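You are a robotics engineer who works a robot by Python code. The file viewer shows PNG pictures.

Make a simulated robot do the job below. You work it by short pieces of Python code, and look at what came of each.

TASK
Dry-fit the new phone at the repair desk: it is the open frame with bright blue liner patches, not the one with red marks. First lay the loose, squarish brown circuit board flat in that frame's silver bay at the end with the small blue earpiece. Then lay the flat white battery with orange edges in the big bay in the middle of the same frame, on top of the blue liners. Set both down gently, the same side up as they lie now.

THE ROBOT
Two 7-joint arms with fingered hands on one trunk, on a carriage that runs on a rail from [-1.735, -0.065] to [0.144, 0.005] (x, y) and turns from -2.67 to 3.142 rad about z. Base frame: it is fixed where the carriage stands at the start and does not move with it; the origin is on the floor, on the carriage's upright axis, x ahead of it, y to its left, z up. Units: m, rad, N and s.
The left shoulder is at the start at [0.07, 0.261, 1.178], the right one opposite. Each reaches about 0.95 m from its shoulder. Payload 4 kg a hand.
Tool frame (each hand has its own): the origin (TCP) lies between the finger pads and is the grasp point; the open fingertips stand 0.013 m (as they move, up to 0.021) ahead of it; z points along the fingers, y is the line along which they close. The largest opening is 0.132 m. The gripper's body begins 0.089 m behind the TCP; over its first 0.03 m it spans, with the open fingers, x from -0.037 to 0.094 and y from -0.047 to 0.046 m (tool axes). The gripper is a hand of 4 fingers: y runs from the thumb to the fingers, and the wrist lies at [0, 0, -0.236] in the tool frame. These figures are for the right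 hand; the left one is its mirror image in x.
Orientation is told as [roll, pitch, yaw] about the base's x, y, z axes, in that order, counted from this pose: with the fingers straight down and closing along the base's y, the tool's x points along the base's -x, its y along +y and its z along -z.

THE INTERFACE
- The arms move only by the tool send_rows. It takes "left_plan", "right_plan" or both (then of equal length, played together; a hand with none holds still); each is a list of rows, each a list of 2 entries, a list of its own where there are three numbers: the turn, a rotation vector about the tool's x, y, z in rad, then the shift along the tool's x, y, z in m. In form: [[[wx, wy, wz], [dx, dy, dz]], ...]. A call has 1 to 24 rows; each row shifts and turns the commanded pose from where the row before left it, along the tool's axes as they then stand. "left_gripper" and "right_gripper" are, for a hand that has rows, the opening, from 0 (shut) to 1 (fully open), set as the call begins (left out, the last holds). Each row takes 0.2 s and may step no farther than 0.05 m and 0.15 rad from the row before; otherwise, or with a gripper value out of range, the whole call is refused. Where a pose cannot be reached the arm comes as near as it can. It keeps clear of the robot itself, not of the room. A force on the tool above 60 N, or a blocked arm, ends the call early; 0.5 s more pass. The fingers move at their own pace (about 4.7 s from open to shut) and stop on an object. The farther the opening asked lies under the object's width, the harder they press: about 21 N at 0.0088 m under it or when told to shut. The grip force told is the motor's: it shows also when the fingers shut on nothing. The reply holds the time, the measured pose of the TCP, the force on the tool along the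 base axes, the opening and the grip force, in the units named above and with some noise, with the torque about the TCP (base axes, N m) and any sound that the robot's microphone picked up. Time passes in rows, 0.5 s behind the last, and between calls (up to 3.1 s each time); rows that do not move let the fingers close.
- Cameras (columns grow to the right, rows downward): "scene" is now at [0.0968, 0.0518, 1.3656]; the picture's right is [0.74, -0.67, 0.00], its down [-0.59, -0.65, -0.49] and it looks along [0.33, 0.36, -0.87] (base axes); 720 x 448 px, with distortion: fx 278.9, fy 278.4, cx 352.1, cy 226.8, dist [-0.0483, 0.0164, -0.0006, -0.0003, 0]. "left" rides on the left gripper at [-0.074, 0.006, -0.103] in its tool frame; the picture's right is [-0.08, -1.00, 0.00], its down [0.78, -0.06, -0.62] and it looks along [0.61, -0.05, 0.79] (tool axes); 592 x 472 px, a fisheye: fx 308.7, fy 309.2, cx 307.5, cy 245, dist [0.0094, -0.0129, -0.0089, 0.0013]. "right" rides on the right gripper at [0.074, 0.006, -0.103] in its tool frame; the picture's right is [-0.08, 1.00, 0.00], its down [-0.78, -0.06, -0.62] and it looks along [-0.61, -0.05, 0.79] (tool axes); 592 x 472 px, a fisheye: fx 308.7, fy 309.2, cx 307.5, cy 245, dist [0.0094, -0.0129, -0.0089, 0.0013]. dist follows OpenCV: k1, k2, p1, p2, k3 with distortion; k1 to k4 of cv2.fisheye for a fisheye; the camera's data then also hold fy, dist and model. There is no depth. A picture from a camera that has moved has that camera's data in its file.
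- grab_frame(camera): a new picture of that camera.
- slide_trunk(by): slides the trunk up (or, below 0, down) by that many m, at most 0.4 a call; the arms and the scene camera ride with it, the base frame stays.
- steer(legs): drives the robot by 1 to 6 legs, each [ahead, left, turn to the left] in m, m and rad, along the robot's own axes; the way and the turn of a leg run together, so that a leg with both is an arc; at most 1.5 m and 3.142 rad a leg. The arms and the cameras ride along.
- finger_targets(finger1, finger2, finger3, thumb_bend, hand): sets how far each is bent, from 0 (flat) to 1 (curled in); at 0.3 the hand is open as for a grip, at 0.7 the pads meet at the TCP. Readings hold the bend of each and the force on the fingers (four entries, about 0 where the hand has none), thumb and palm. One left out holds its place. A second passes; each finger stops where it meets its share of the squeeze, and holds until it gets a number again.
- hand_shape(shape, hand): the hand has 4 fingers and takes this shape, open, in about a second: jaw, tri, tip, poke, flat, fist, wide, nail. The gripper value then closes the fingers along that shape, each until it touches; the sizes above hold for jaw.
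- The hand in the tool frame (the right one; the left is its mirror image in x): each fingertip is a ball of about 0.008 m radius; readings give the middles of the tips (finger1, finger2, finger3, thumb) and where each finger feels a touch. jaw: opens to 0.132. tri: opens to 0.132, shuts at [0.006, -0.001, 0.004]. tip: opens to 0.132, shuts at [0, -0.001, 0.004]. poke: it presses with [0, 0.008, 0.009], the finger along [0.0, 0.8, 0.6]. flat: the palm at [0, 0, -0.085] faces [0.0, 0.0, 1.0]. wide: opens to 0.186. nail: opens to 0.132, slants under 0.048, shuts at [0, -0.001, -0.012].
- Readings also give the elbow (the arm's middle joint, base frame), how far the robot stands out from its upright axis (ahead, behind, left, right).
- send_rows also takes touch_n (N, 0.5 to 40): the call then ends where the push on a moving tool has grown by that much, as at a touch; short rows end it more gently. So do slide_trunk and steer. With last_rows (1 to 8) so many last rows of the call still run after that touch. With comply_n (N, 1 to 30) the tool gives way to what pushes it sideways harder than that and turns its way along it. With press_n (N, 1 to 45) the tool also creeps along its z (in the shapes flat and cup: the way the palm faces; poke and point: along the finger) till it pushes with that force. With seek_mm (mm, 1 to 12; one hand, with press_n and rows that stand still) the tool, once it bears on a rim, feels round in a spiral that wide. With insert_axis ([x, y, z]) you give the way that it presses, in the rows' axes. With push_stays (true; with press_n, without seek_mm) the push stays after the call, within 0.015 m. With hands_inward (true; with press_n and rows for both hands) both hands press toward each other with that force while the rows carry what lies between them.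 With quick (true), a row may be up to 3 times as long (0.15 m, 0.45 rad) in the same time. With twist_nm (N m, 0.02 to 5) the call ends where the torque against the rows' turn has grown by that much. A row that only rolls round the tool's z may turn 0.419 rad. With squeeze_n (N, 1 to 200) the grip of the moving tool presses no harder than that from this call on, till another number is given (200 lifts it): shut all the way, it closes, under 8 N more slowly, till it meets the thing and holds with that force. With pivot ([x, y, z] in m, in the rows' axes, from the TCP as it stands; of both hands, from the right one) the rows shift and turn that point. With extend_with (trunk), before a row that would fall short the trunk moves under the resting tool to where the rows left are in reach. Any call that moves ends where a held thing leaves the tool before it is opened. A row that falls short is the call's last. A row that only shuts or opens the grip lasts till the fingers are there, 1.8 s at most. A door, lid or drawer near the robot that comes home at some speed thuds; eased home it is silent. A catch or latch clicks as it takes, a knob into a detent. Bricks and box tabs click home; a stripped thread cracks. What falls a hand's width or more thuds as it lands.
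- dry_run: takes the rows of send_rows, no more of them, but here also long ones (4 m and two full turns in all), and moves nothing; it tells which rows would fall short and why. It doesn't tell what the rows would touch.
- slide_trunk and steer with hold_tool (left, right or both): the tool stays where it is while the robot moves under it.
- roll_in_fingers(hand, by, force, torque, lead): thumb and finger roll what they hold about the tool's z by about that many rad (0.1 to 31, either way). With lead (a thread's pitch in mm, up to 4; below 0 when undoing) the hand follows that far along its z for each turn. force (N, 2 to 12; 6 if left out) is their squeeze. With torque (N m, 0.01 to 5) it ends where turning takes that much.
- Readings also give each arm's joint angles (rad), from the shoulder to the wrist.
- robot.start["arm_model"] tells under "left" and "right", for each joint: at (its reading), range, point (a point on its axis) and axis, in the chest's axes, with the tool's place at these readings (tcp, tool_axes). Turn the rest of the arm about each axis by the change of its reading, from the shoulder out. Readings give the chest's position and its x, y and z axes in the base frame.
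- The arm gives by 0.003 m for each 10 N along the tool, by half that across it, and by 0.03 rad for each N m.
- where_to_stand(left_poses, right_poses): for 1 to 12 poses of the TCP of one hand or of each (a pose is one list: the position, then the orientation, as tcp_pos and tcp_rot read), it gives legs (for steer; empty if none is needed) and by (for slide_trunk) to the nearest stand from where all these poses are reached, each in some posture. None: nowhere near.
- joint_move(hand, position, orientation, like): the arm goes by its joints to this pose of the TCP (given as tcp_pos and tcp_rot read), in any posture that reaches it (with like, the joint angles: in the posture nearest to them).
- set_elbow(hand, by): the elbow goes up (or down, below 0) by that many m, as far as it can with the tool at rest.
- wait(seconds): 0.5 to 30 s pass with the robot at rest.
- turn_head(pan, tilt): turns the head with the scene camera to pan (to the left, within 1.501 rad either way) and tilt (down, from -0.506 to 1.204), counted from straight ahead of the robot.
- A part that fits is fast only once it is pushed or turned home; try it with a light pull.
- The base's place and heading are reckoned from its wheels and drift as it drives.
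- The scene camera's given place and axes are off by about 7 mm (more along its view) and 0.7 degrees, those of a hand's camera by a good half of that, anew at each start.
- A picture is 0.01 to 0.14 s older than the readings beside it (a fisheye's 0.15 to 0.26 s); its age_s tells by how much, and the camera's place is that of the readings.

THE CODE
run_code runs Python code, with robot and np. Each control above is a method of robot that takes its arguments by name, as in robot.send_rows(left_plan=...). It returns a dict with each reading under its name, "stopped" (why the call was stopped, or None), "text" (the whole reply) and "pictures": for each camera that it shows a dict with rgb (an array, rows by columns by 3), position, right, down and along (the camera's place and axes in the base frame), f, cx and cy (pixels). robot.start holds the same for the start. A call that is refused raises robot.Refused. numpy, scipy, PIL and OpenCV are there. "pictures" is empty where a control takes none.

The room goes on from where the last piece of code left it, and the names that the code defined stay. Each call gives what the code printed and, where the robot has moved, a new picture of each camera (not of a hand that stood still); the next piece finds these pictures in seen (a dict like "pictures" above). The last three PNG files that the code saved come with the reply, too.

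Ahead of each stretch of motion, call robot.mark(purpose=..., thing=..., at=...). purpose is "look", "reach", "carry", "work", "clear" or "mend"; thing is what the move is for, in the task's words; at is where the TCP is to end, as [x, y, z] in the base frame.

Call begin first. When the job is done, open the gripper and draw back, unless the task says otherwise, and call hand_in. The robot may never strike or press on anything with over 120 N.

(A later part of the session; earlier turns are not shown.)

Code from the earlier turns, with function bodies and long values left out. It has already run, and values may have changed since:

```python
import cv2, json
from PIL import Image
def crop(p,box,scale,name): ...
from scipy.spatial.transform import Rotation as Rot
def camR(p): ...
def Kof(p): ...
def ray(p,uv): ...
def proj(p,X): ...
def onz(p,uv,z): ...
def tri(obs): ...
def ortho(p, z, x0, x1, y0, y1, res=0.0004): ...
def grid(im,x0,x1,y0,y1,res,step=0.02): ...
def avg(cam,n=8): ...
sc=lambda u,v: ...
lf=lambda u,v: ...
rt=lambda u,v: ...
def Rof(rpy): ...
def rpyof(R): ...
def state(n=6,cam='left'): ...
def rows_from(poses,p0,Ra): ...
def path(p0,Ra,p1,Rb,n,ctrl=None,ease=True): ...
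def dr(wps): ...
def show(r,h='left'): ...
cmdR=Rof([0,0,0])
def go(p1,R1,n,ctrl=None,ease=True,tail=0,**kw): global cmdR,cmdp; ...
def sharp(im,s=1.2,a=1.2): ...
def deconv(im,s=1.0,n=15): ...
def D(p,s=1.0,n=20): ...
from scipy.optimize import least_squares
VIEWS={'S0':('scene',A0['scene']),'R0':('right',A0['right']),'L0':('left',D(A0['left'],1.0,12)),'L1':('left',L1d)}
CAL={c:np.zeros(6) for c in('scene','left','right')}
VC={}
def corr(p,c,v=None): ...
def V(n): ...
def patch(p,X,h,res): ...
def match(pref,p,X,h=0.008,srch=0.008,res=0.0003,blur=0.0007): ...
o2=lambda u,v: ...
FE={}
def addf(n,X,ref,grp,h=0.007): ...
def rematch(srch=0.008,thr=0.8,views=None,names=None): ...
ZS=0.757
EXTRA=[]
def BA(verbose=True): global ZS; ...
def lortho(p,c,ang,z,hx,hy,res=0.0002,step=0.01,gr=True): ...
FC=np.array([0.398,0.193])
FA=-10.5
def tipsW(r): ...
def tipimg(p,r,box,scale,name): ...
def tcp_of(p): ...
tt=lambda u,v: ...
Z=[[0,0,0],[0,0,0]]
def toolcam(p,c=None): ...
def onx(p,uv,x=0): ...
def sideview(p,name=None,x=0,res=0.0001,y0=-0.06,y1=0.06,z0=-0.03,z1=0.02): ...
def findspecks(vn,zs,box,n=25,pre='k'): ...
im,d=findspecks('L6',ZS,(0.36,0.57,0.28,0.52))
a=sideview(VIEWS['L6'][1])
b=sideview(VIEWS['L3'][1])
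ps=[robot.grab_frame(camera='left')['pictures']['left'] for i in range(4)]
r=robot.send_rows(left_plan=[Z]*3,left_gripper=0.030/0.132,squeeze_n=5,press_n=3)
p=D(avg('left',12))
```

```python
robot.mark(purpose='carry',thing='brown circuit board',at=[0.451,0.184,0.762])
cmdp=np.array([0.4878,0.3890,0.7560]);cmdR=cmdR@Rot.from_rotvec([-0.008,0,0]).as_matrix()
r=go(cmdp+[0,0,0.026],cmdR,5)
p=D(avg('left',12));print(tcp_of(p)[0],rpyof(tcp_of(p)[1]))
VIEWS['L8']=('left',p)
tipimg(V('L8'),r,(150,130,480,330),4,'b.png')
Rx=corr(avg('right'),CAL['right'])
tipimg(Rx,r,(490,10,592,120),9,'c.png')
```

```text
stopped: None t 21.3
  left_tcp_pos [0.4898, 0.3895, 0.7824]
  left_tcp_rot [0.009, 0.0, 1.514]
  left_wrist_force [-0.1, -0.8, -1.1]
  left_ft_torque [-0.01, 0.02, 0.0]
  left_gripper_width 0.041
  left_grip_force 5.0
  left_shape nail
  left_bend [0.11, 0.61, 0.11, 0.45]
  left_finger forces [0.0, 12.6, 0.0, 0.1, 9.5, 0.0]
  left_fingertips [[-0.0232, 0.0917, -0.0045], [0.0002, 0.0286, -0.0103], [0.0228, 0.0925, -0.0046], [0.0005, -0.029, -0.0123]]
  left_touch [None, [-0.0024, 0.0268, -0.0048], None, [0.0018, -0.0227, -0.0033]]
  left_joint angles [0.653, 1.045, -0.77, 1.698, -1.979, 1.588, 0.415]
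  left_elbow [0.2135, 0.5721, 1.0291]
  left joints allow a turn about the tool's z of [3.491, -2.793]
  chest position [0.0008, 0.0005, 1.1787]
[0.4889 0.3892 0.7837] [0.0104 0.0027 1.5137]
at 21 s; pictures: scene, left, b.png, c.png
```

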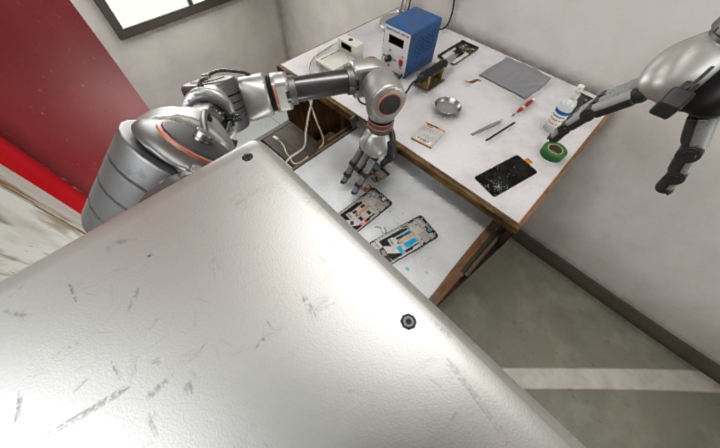

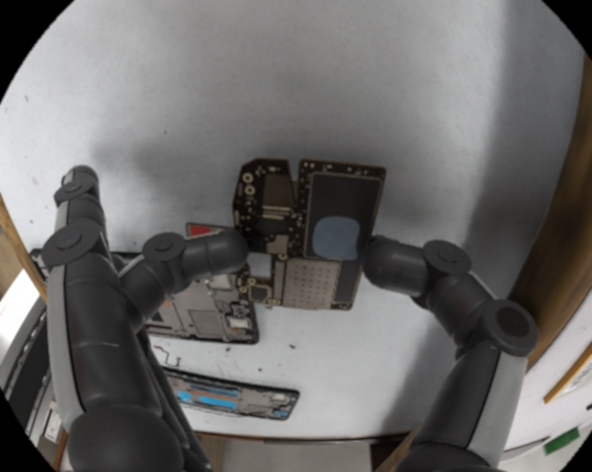

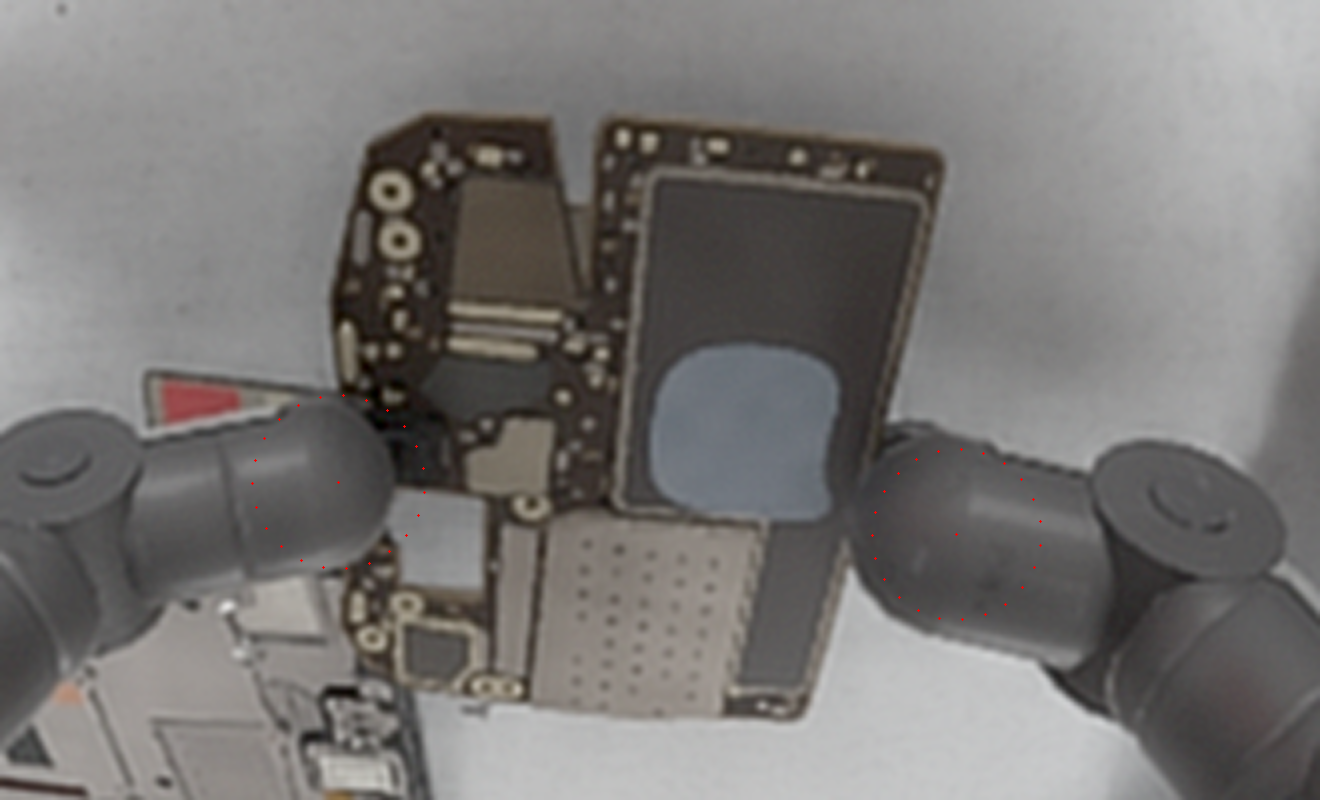

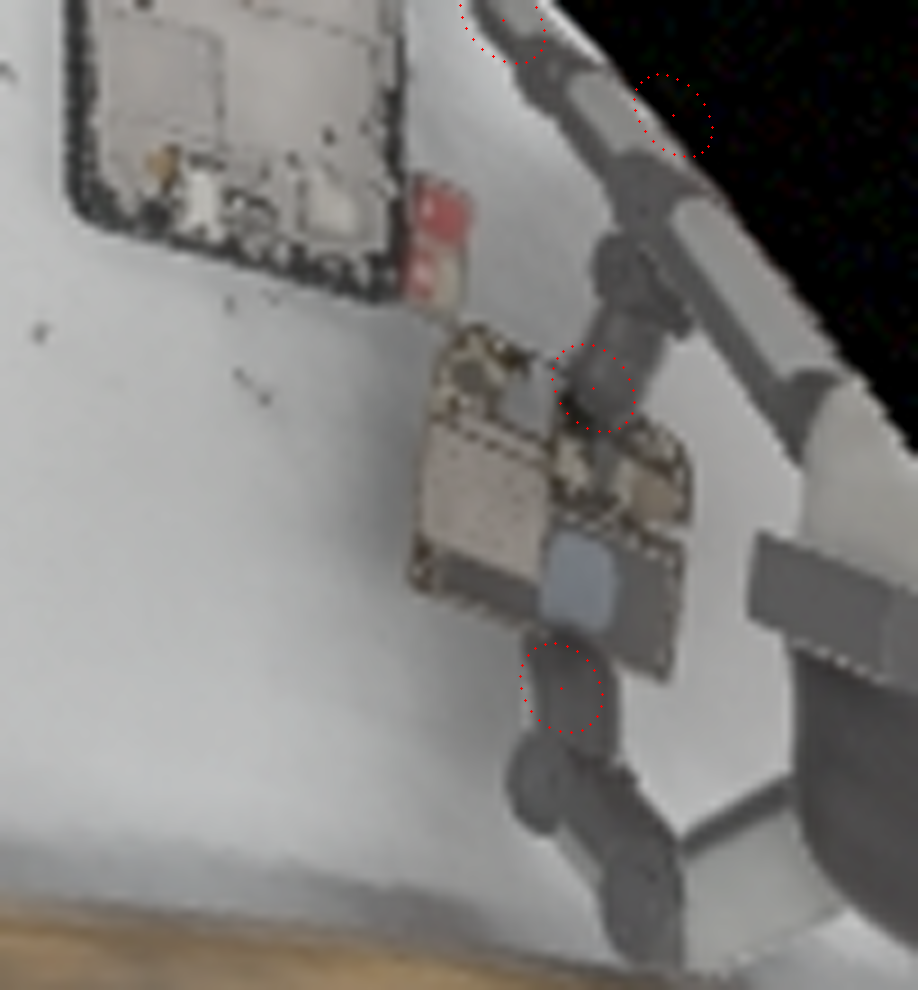

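```python
def toolortho(p,z,hx=0.05,hy=0.05,res=0.000125,gam=0.7):
    # picture: up=+y tool, right=-x tool (as seen from above)
    tc=toolcam(p)
    ys=np.arange(hy,-hy,-res);xs=np.arange(hx,-hx,-res)
    YY,XX=np.meshgrid(ys,xs,indexing='ij')
    uv=proj(tc,np.c_[XX.ravel(),YY.ravel(),np.full(XX.size,z)]).astype(np.float32)
    im=cv2.remap(np.asarray(p['rgb']),uv[:,0].reshape(XX.shape),uv[:,1].reshape(XX.shape),cv2.INTER_CUBIC)
    return grid((255*(im/255.)**gam).astype(np.uint8),-hy,hy,-hx,hx,res,0.01)
Image.fromarray(toolortho(VIEWS['L8'][1],-0.005)).save('a.png')
S1=corr(avg('scene'),CAL['scene'],VC['S0'])
for n in('r1','r2','r4','sim','b5','b4','blue','scr3'):
    uv,q=match(V('S0'),S1,FE[n]['X'],0.01,0.006);print(n,q,None if uv is None else onz(S1,uv,FE[n]['X'][2])[0]-FE[n]['X'])
Rt=Rof([0,0,np.radians(-100.5)])
def path_yaw(p0,y0,p1,y1,n,ctrl=(),t0=0,t1=0):
    pts=[np.array(p0,float)]+[np.array(c,float) for c in ctrl]+[np.array(p1,float)];out=[]
    for i in range(1,n+1):
        t=i/n;a=0.12
        s_=(t*t/(2*a) if t<a else (t-a/2 if t<1-a else 1-a-(1-t)**2/(2*a)))/(1-a)
        q=pts
        while len(q)>1:q=[(1-s_)*u+s_*v for u,v in zip(q[:-1],q[1:])]
        out.append((q[0],Rof([0,0,np.radians(y0+(y1-y0)*s_)])@Rot.from_rotvec([t0+(t1-t0)*s_,0,0]).as_matrix()))
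    return out
print(cmdp,np.degrees(rpyof(cmdR)))
```

```text
r1 0.99033356 [-0.     -0.0006  0.    ]
r2 0.9906966 [-0.0002 -0.0004  0.    ]
r4 0.9914266 [-0.0002 -0.0003  0.    ]
sim 0.9675861 [ 0.0004 -0.0007  0.    ]
b5 0.99187374 [0.0001 0.0001 0.    ]
b4 0.9989091 [0. 0. 0.]
blue 0.9975858 [ 0.     -0.0001  0.    ]
scr3 0.96316326 [ 0.0001 -0.0006  0.    ]
[0.4878 0.389  0.782 ] [ 0.4584  0.     86.6   ]
at 21 s; pictures: a.png
```

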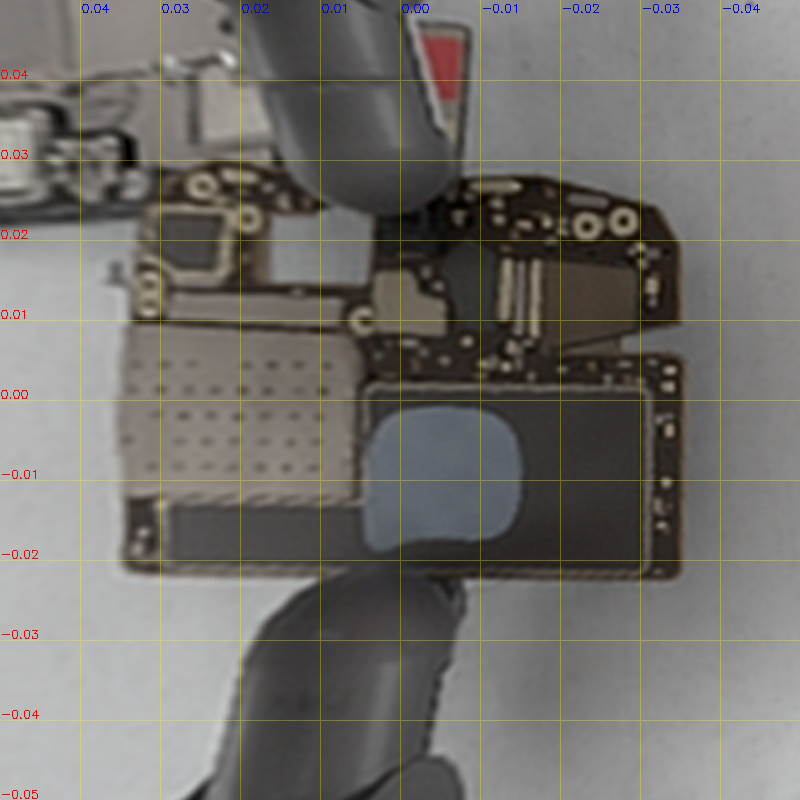

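```python
poses=path_yaw(cmdp,86.6,[0.444,0.187,0.838],-92,24,ctrl=[[0.47,0.36,0.84],[0.44,0.23,0.855]],t0=-0.008,t1=-0.03)
rows=rows_from(poses,cmdp,cmdR)
d_=robot.dry_run(left_plan=rows);print(d_['text'])
if d_['text'].startswith('every row'):
    robot.mark(purpose='carry',thing='brown circuit board',at=[0.447,0.184,0.761])
    r=robot.send_rows(left_plan=rows);show(r);cmdp,cmdR=poses[-1]
    p=D(avg('left',20));print(tcp_of(p)[0],rpyof(tcp_of(p)[1]))
    VIEWS['L9']=('left',p)
    crop(p,(220,80,500,300),5,'a.png')
```

```text
every row is in reach
left fingertips at the last pose, as now bent (base frame): [[0.535, 0.161, 0.845], [0.472, 0.186, 0.85], [0.536, 0.207, 0.845], [0.414, 0.188, 0.85]]
stopped: None t 26.6
  left_tcp_pos [0.4428, 0.1856, 0.8369]
  left_tcp_rot [0.032, -0.003, -1.606]
  left_wrist_force [-0.1, -0.2, 0.0]
  left_ft_torque [-0.01, -0.04, -0.01]
  left_gripper_width 0.041
  left_grip_force 5.1
  left_shape nail
  left_bend [0.11, 0.61, 0.11, 0.45]
  left_finger forces [0.0, 12.5, 0.0, 0.1, 8.6, 0.0]
  left_fingertips [[-0.0232, 0.0917, -0.0045], [0.0002, 0.0286, -0.0103], [0.0228, 0.0925, -0.0046], [0.0005, -0.029, -0.0123]]
  left_touch [None, [0.0023, 0.0272, -0.0045], None, [-0.002, -0.0229, -0.0043]]
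  left_joint angles [1.025, 0.77, -1.18, 1.988, -1.955, 1.696, -2.065]
  left_elbow [0.3213, 0.4992, 1.0376]
  left joints allow a turn about the tool's z of [0.873, -5.236]
  chest position [0.0007, 0.0006, 1.1787]
[0.442  0.1894 0.8381] [ 0.0337 -0.0021 -1.6029]
at 27 s; pictures: scene, left, a.png
```

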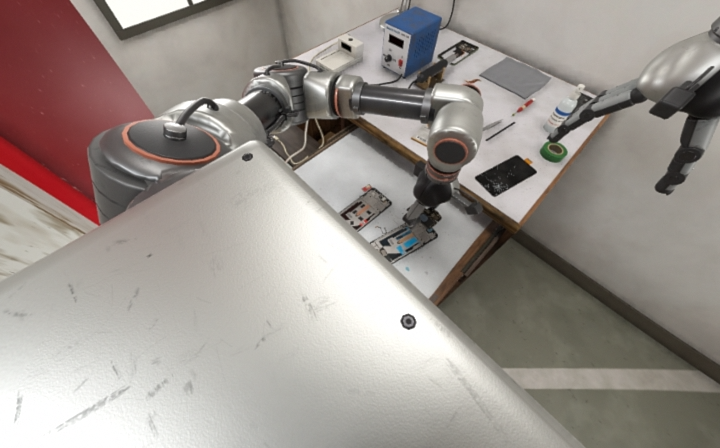

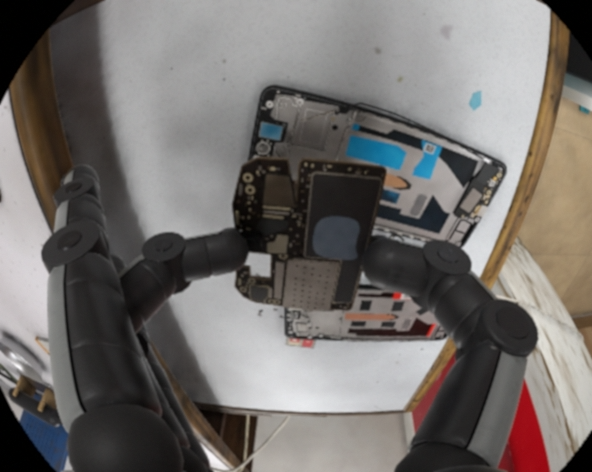

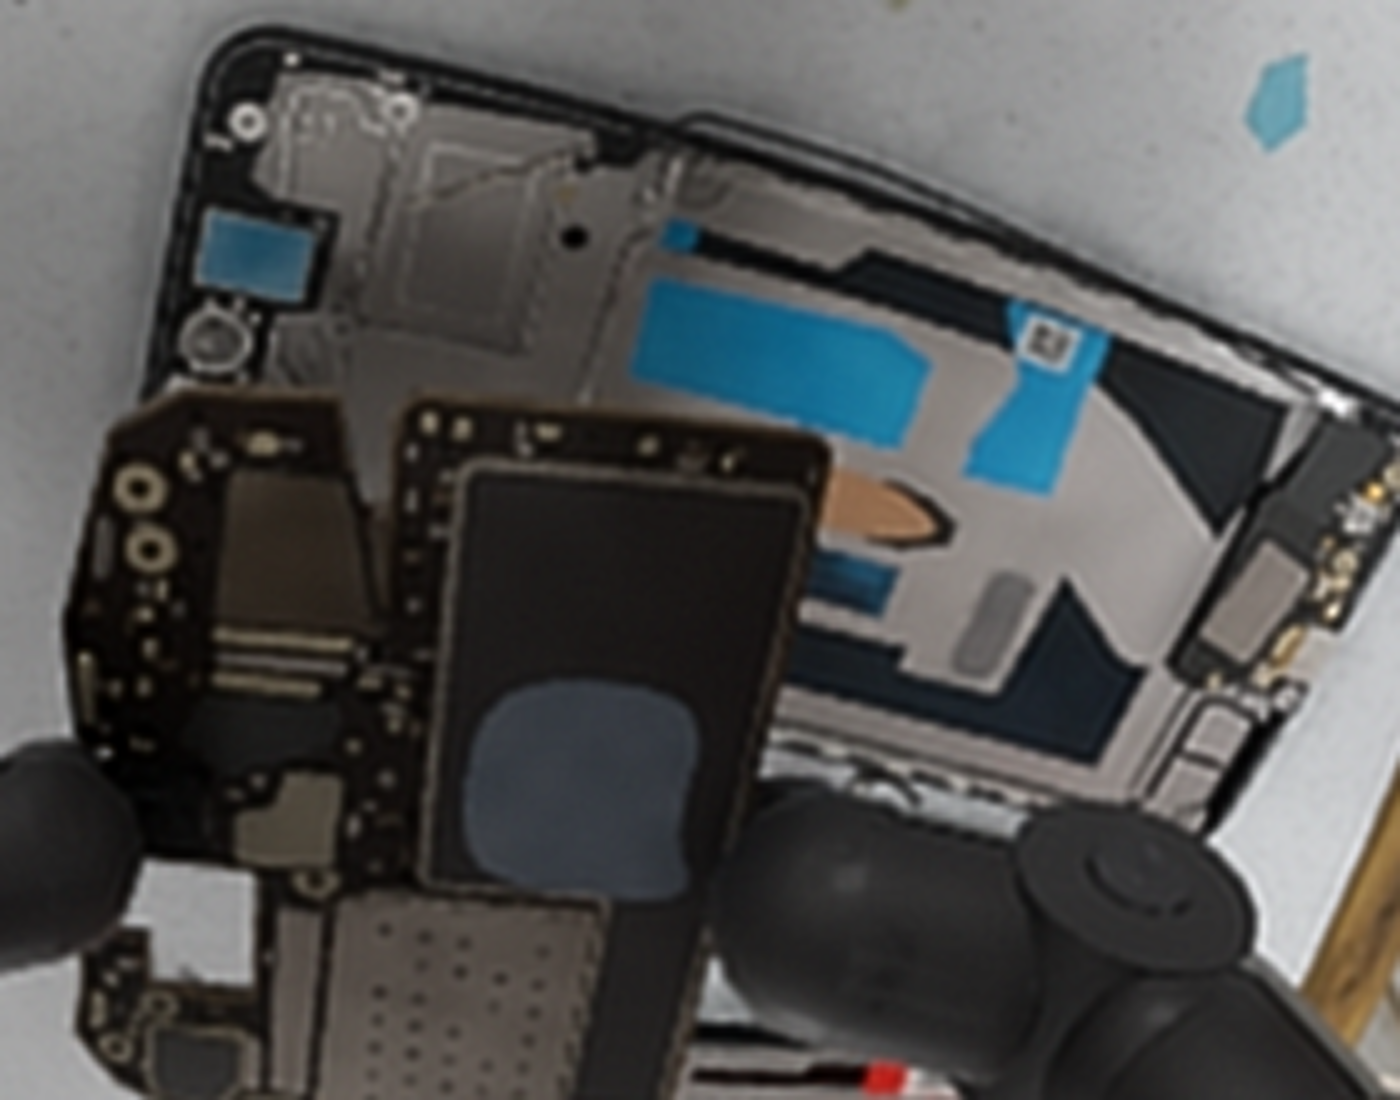

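```python
import inspect
def BA(verbose=True,pv=(.001,.002)):
    global ZS
    names=[n for n in FE if len(FE[n]['obs'])>1];cams=list(CAL);vs=list(VIEWS)
    x0=np.r_[np.concatenate([CAL[c] for c in cams]),np.concatenate([VC.get(v,np.zeros(6)) for v in vs]),ZS,np.concatenate([FE[n]['X'] for n in names])]
    k=18+6*len(vs)
    idx={v:[i for i,n in enumerate(names) if v in FE[n]['obs']] for v in vs}
    ob={v:np.array([FE[names[i]]['obs'][v] for i in idx[v]]) for v in vs}
    def res(x):
        X=x[k+1:].reshape(-1,3);out=[]
        for j,v in enumerate(vs):
            c,p=VIEWS[v];ci=cams.index(c)
            if idx[v]:out.append(((proj(corr(p,x[6*ci:6*ci+6],x[18+6*j:24+6*j]),X[idx[v]])-ob[v])/0.25).ravel())
            out.append(x[18+6*j:24+6*j]/np.r_[[pv[0]]*3,[pv[1]]*3])
        for ci,c in enumerate(cams):
            out.append(x[6*ci:6*ci+6]/(np.r_[.004,.004,.009,[.007]*3]*(1 if c=='scene' else .6)))
        out.append(np.array([(X[i,2]-x[k])/0.0003 for i,n in enumerate(names) if FE[n]['grp']=='s']))
        for e in EXTRA:out.append(e(x,k))
        return np.concatenate(out)
    so=least_squares(res,x0,loss='soft_l1',f_scale=2,x_scale=0.001,max_nfev=25);x=so.x
    sd=np.sqrt(np.diag(np.linalg.pinv(so.jac.T@so.jac)))
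    for ci,c in enumerate(cams):CAL[c]=x[6*ci:6*ci+6]
    print('left',CAL['left'],sd[6:12])
    for j,v in enumerate(vs):VC[v]=x[18+6*j:24+6*j]
    ZS=x[k];print('ZS',ZS,sd[k],'cost',so.cost)
    for i,n in enumerate(names):
        FE[n]['X']=x[k+1+3*i:k+4+3*i]
        if verbose:print(n,FE[n]['X'],'h=%.1f'%((FE[n]['X'][2]-ZS)*1e3),{v:round(float(np.linalg.norm(proj(V(v),FE[n]['X'])[0]-uv)),1) for v,uv in FE[n]['obs'].items()})
boardF=['blob','bc1','bc2','ring','ring2','ring3','ring4','conn','shc','blob2','dots','hole']
redF=['r1','r2','r3','r4','r5','r6','sim','sim2']
t9=lambda u,v:(220+(u+.5)/5-.5,80+(v+.5)/5-.5)
stat=[n for n in FE if n not in boardF+redF]
rematch(0.005,0.8,views=['L9'],names=stat);BA(False)
for n,(u,v),z,h,g_ in [('dot',(573,237),.002,.003,None),('scrw',(247,121),.004,.003,None),('scrw2',(400,108),.004,.003,None),('qr',(1048,342),.002,.006,None),('bsq',(682,236),.002,.003,None),('hp',(935,522),.002,.004,None),('fcam',(216,340),.004,.005,None),('sub',(1255,603),.004,.008,None),('ear2',(256,255),.005,.007,None),('tri',(1066,600),.002,.006,None),('tri2',(1220,510),.002,.005,None)]:
    addf(n,onz(V('L9'),t9(u,v),ZS+z)[0],'L9',g_,h)
for n,uv in [('sp4',(378,50)),('sp5',(400,79))]:addf(n,onz(V('L9'),uv,ZS)[0],'L9','s',0.004)
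new=[n for n in FE if FE[n]['ref']=='L9']
rematch(0.003,0.8,views=['L0','L1','L2','R0'],names=new)
rematch(0.002,0.8,views=['L9'],names=stat);BA();print(VC['L9'])
Image.fromarray(np.hstack([lortho(V(v),FC,FA,ZS+0.002,0.095,0.05,res=0.00016) for v in('L9','L1')])).save('a.png')
```

```text
left [ 0.0007 -0.0022  0.0073 -0.0027 -0.0019 -0.0007] [0.0006 0.0007 0.001  0.0012 0.002  0.0023]
ZS 0.7599241905569896 0.0006866212653135268 cost 37.6920395471697
left [ 0.0006 -0.0022  0.0072 -0.0029 -0.0016 -0.0007] [0.0006 0.0007 0.001  0.0012 0.0019 0.0023]
ZS 0.7599461183996196 0.0006871426957657674 cost 51.394555167133646
scr1 [0.4801 0.3317 0.7601] h=0.1 {'L1': 0.1, 'R0': 0.1, 'L0': 0.1, 'L2': 0.1, 'L3': 0.1, 'L9': 0.2}
scr2 [0.4798 0.2846 0.7601] h=0.1 {'L1': 0.1, 'R0': 0.2, 'L0': 0.0, 'L2': 0.1}
scr3 [0.4342 0.277  0.7604] h=0.4 {'L1': 0.1, 'S0': 0.1, 'R0': 0.1, 'L0': 0.1, 'L2': 0.3}
scr4 [0.4545 0.2504 0.7603] h=0.3 {'L1': 0.1, 'S0': 0.1, 'R0': 0.2, 'L0': 0.1, 'L2': 0.1}
wire [0.3768 0.2657 0.7599] h=-0.0 {'L1': 0.0, 'L0': 0.1, 'L2': 0.1}
wire2 [0.3847 0.2522 0.7599] h=-0.1 {'L1': 0.2, 'L0': 0.1, 'L2': 0.2, 'L3': 0.0}
blue [0.3483 0.1382 0.7599] h=-0.0 {'L1': 0.1, 'S0': 0.0, 'L0': 0.1, 'L9': 0.0}
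sp1 [0.3139 0.3846 0.7596] h=-0.3 {'L1': 0.1, 'L0': 0.4, 'L3': 0.1, 'L9': 0.2}
sp2 [0.3747 0.1015 0.7599] h=-0.1 {'L1': 0.1, 'S0': 0.2, 'L0': 0.1, 'L2': 0.0, 'L9': 0.1}
sp3 [0.3469 0.4593 0.7596] h=-0.4 {'L1': 0.2, 'L0': 0.3, 'L2': 0.1, 'L3': 0.1, 'L5': 0.1, 'L9': 0.0}
sim [0.4369 0.3741 0.7594] h=-0.6 {'L1': 0.0, 'L0': 0.1}
blob [0.4998 0.3941 0.7644] h=4.5 {'L1': 0.2, 'L0': 0.4, 'L2': 0.0}
bc1 [0.5138 0.4212 0.7606] h=0.6 {'L1': 0.1, 'S0': 0.3, 'R0': 0.0, 'L0': 0.4, 'L2': 0.2, 'L3': 0.2, 'L5': 0.2}
bc2 [0.5095 0.3523 0.761 ] h=1.0 {'L1': 0.1, 'S0': 0.2, 'R0': 0.1, 'L0': 0.1, 'L2': 0.0, 'L3': 0.1, 'L5': 0.1}
r1 [0.3926 0.3381 0.7622] h=2.2 {'L1': 0.0, 'S0': 0.0, 'L0': 0.1}
r2 [0.3645 0.3382 0.7621] h=2.2 {'L1': 0.0, 'S0': 0.0, 'L0': 0.0}
r3 [0.3185 0.3474 0.7623] h=2.4 {'L1': 0.0, 'L0': 0.0}
r4 [0.361  0.3274 0.7622] h=2.2 {'L1': 0.0, 'S0': 0.0, 'L0': 0.0}
r5 [0.429  0.347  0.7618] h=1.9 {'L1': 0.2, 'S0': 0.1, 'R0': 0.1, 'L0': 0.1, 'L2': 0.0, 'L3': 0.0, 'L5': 0.2}
r6 [0.445  0.3081 0.7648] h=4.8 {'L1': 0.1, 'L0': 0.1, 'L2': 0.0, 'L3': 0.0}
ear [0.4659 0.1696 0.7651] h=5.1 {'L1': 0.1, 'L0': 0.0, 'L2': 0.1}
b1 [0.3888 0.1802 0.7619] h=2.0 {'L1': 0.0, 'L0': 0.3, 'L2': 0.1, 'L9': 0.2}
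b2 [0.3749 0.1898 0.7624] h=2.5 {'L1': 0.1, 'L0': 0.0, 'L2': 0.1, 'L9': 0.0}
b3 [0.4284 0.2113 0.7627] h=2.8 {'L1': 0.2, 'L0': 0.0, 'L2': 0.1}
b4 [0.3507 0.2272 0.7621] h=2.2 {'L1': 0.0, 'S0': 0.1, 'L0': 0.1, 'L9': 0.0}
b5 [0.4208 0.1777 0.762 ] h=2.1 {'L1': 0.2, 'S0': 0.1, 'L0': 0.1, 'L2': 0.1, 'L9': 0.2}
b6 [0.4536 0.2032 0.7618] h=1.9 {'L1': 0.1, 'S0': 0.2, 'R0': 0.3, 'L0': 0.1, 'L2': 0.1}
ring [0.4695 0.4149 0.7608] h=0.8 {'L2': 0.2, 'L1': 0.1, 'L3': 0.1, 'L5': 0.1}
ring2 [0.462  0.3647 0.7617] h=1.8 {'L2': 0.3, 'L1': 0.4, 'L3': 0.1, 'L5': 0.1}
ring3 [0.4749 0.3559 0.7599] h=-0.0 {'L2': 0.0, 'L3': 0.1, 'L5': 0.1}
ring4 [0.48   0.3838 0.7611] h=1.2 {'L2': 0.1, 'L3': 0.1, 'L5': 0.1}
conn [0.4786 0.4043 0.7619] h=1.9 {'L2': 0.3, 'L3': 0.0, 'L5': 0.2}
shc [0.4911 0.4191 0.7618] h=1.9 {'L2': 0.1, 'L1': 0.2, 'L3': 0.0, 'L5': 0.2}
blob2 [0.4998 0.3991 0.7618] h=1.8 {'L2': 0.2, 'L1': 0.3, 'L3': 0.2, 'L5': 0.1}
dots [0.4917 0.368  0.7626] h=2.7 {'L2': 0.1, 'L3': 0.0, 'L5': 0.1}
sim2 [0.4499 0.3736 0.7595] h=-0.4 {'L2': 0.0, 'L1': 0.1}
scr5 [0.4665 0.3252 0.7601] h=0.1 {'L2': 0.0, 'L1': 0.2, 'L3': 0.1, 'L9': 0.1}
hole [0.4683 0.3799 0.7608] h=0.8 {'L2': 0.2, 'L1': 0.3, 'L3': 0.2, 'L5': 0.2}
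dot [0.4308 0.166  0.7625] h=2.5 {'L9': 0.2, 'L0': 0.3, 'L1': 0.3}
scrw [0.4672 0.1537 0.7642] h=4.3 {'L9': 0.0, 'L0': 1.3, 'L1': 0.3, 'R0': 0.1}
scrw2 [0.4504 0.151  0.7677] h=7.8 {'L9': 0.0, 'R0': 0.1}
hp [0.3821 0.1981 0.7623] h=2.4 {'L9': 0.1, 'L1': 0.2}
fcam [0.4707 0.1796 0.7653] h=5.3 {'L9': 0.0, 'R0': 0.1}
sub [0.335  0.203  0.7654] h=5.5 {'L9': 0.0, 'L1': 0.1}
ear2 [0.466  0.169  0.7656] h=5.7 {'L9': 0.0, 'R0': 0.0}
tri [0.3612 0.2076 0.7618] h=1.9 {'L9': 0.0, 'L0': 0.1, 'L1': 0.1, 'L2': 0.0}
tri2 [0.3431 0.1916 0.7624] h=2.5 {'L9': 0.1, 'L0': 0.2, 'L1': 0.1}
sp4 [0.4105 0.1198 0.7598] h=-0.2 {'L9': 0.1, 'L0': 0.0, 'L1': 0.1, 'L2': 0.2}
sp5 [0.3967 0.1345 0.7599] h=-0.0 {'L9': 0.1, 'L0': 0.2, 'L1': 0.1}
[ 0.0003 -0.0005  0.0007 -0.0009  0.0023 -0.0002]
at 27 s; pictures: a.png
```

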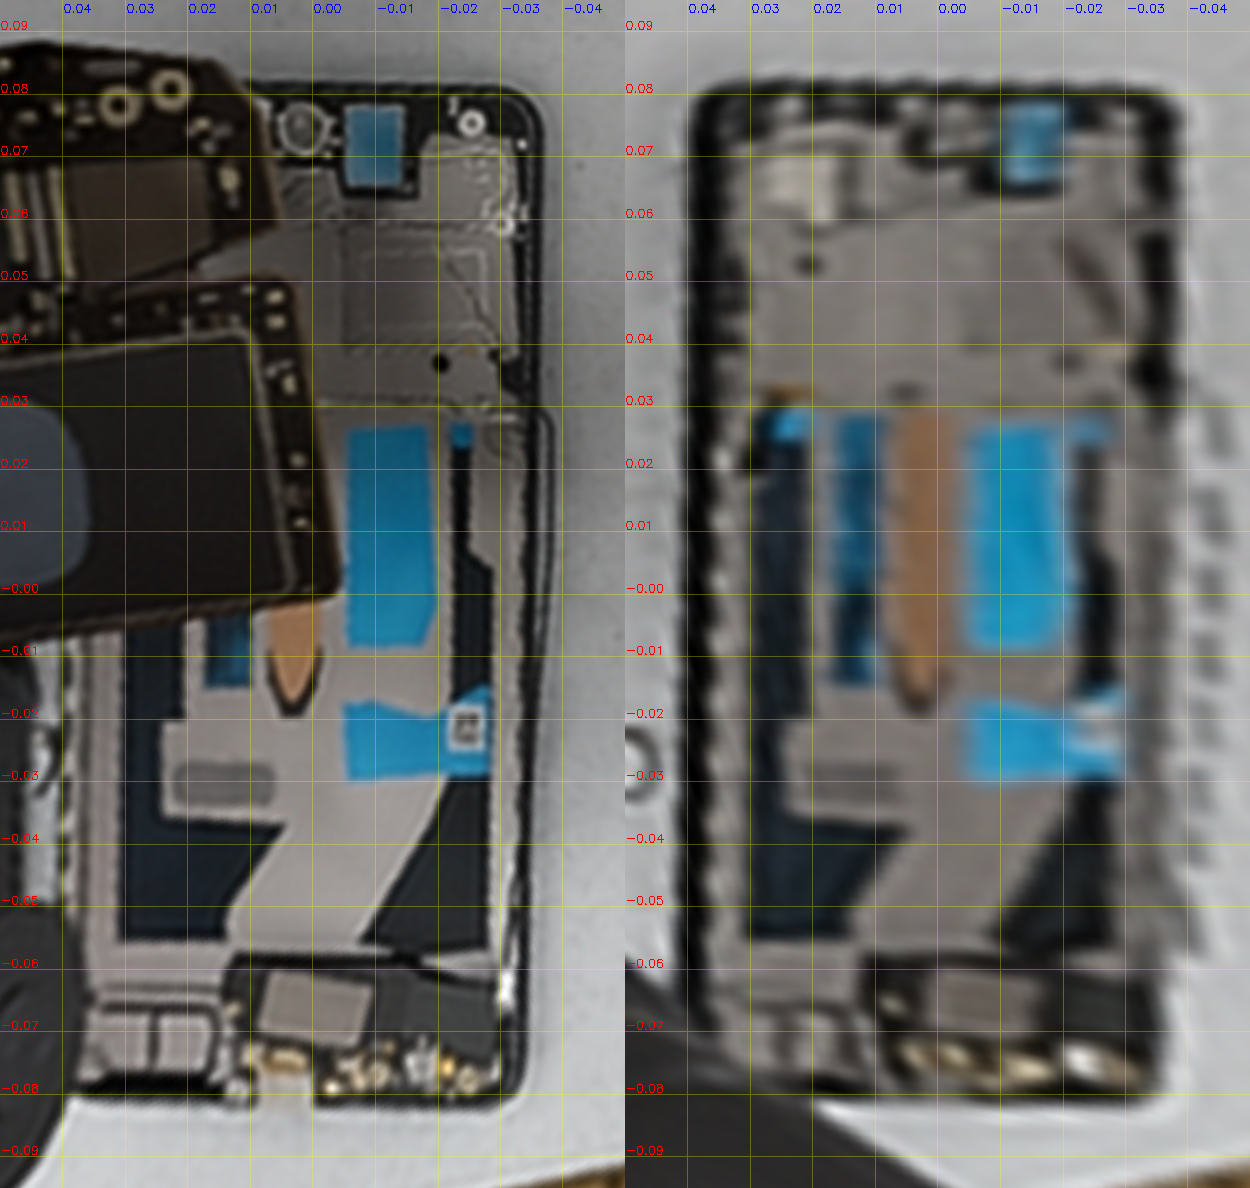

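```python
def fw(x,y=0,c=None,a=None):
    c=FC if c is None else c;a=np.radians(FA if a is None else a)
    return np.array(c[:2])+x*np.array([np.cos(a),np.sin(a)])+y*np.array([-np.sin(a),np.cos(a)])
FC=fw(0,0.0011);FA=-11.6;print(FC)
c8=lambda u,v:(490+(u+.5)/8-.5,180+(v+.5)/8-.5)
for nm,o in {'lab1':[(V('L1'),c8(368,352)),(V('R0'),rt(860,786))],'lab2':[(V('L1'),c8(243,760)),(V('R0'),rt(752,795))],'lab3':[(V('L1'),c8(466,336)),(V('R0'),rt(856,820))],'lab4':[(V('L1'),c8(333,738)),(V('R0'),rt(750,830))]}.items():print(nm,tri(o))
TC=np.array([0.661,0.361]);TA=10.5
Image.fromarray(np.hstack([lortho(V(v),TC,TA,0.825,0.06,0.045,res=0.00018) for v in('L1','R0','S0')])).save('a.png')
Image.fromarray(np.hstack([lortho(V(v),FC,FA,ZS+0.0045,0.09,0.045,res=0.00015) for v in('L9','R0')])).save('b.png')
```

```text
[0.3982 0.1941]
lab1 (array([0.6238, 0.3724, 0.8345]), array([0.0008, 0.0008]))
lab2 (array([0.6316, 0.3282, 0.8339]), array([0.0004, 0.0004]))
lab3 (array([0.6351, 0.3744, 0.8344]), array([0.001, 0.001]))
lab4 (array([0.6425, 0.3304, 0.834 ]), array([0., 0.]))
at 27 s; pictures: a.png, b.png
```

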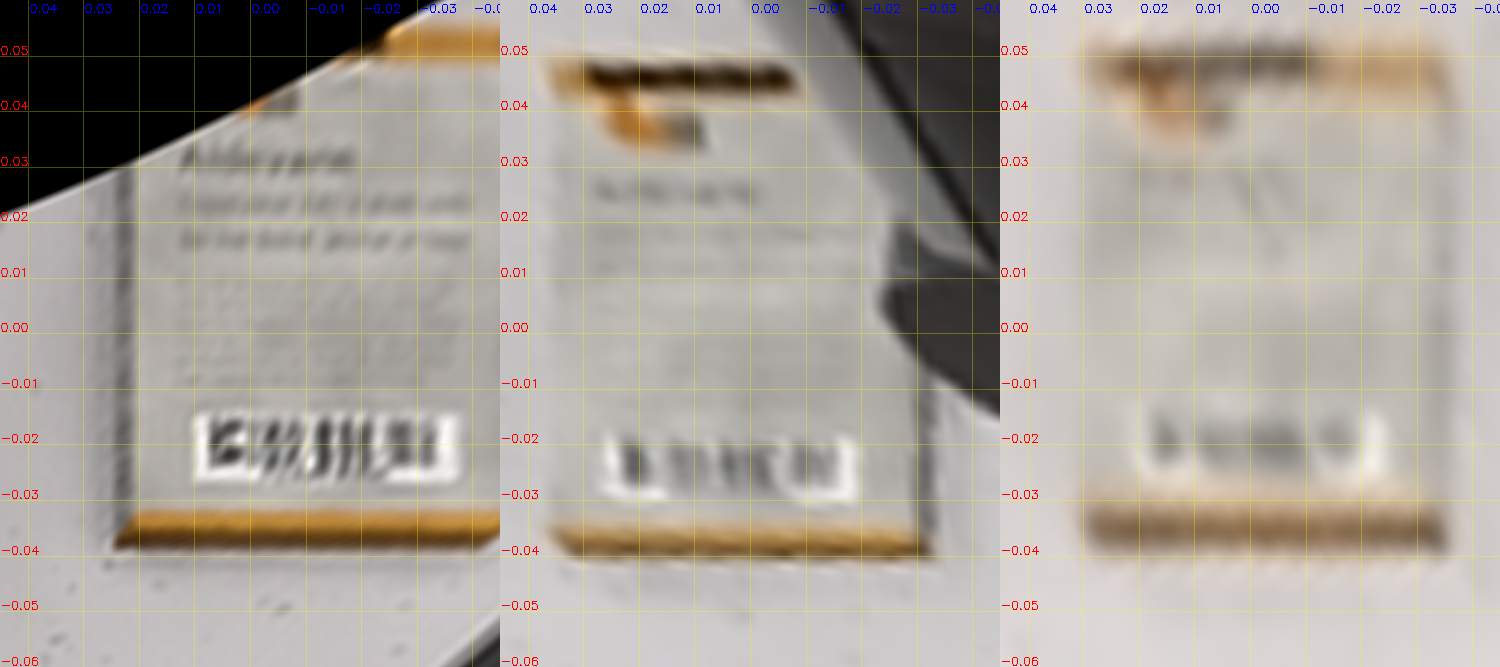

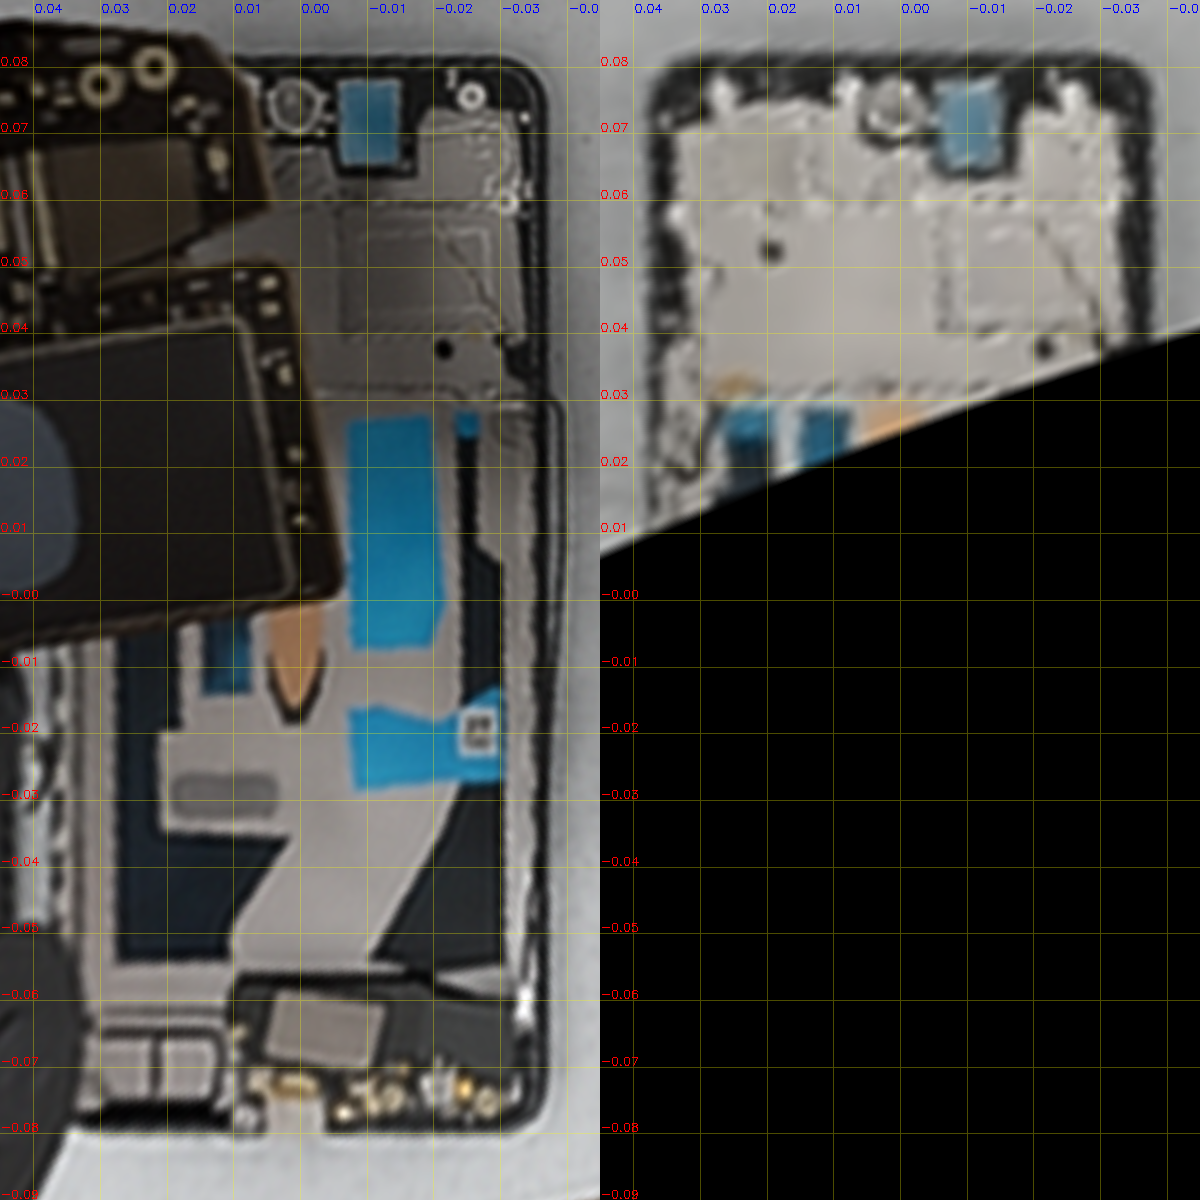

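```python
def Ry(yaw,tx=0,ty=0): return Rof([0,0,np.radians(yaw)])@Rot.from_rotvec([tx,ty,0]).as_matrix()
def real_tcp(vn):
    p=V(vn);tc=toolcam(p);R=camR(p)@camR(tc).T;return p['position']-R@tc['position'],R
def fl(P):
    a=np.radians(FA);d=np.asarray(P)[...,:2]-FC
    return np.stack([d@[np.cos(a),np.sin(a)],d@[-np.sin(a),np.cos(a)]],-1)
t_,R_=real_tcp('L9');print('real',t_,np.degrees(rpyof(R_)),'cmd',cmdp,np.degrees(rpyof(cmdR)))
tg=np.r_[fw(0.050,0.0),0.771];print(tg)
r=go(tg+[0.0005,-0.0005,0],Ry(-101.1,-0.05),7)
p=D(avg('left',20));VIEWS['L10']=('left',p)
crop(p,(200,110,560,340),4,'a.png')
```

```text
real [0.4415 0.1894 0.8373] [  1.8329  -0.077  -91.7435] cmd [0.444 0.187 0.838] [  1.7189   0.     -92.    ]
[0.4472 0.184  0.771 ]
stopped: None t 28.5
  left_tcp_pos [0.4471, 0.1838, 0.7707]
  left_tcp_rot [0.051, 0.006, -1.758]
  left_wrist_force [-0.2, 0.8, -0.7]
  left_ft_torque [-0.05, 0.02, -0.02]
  left_gripper_width 0.041
  left_grip_force 5.1
  left_shape nail
  left_bend [0.11, 0.61, 0.11, 0.45]
  left_finger forces [0.0, 12.4, 0.1, 0.1, 8.3, 0.0]
  left_fingertips [[-0.0232, 0.0917, -0.0045], [0.0002, 0.0286, -0.0103], [0.0228, 0.0925, -0.0046], [0.0005, -0.029, -0.0123]]
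  left_touch [None, [0.0018, 0.0272, -0.0046], None, [-0.0025, -0.0231, -0.004]]
  left_joint angles [0.953, 0.756, -1.262, 1.915, -2.068, 1.562, -2.248]
  left_elbow [0.3144, 0.4951, 1.018]
  left joints allow a turn about the tool's z of [0.873, -5.585]
  chest position [0.0007, 0.0005, 1.1787]
at 28 s; pictures: scene, left, a.png
```

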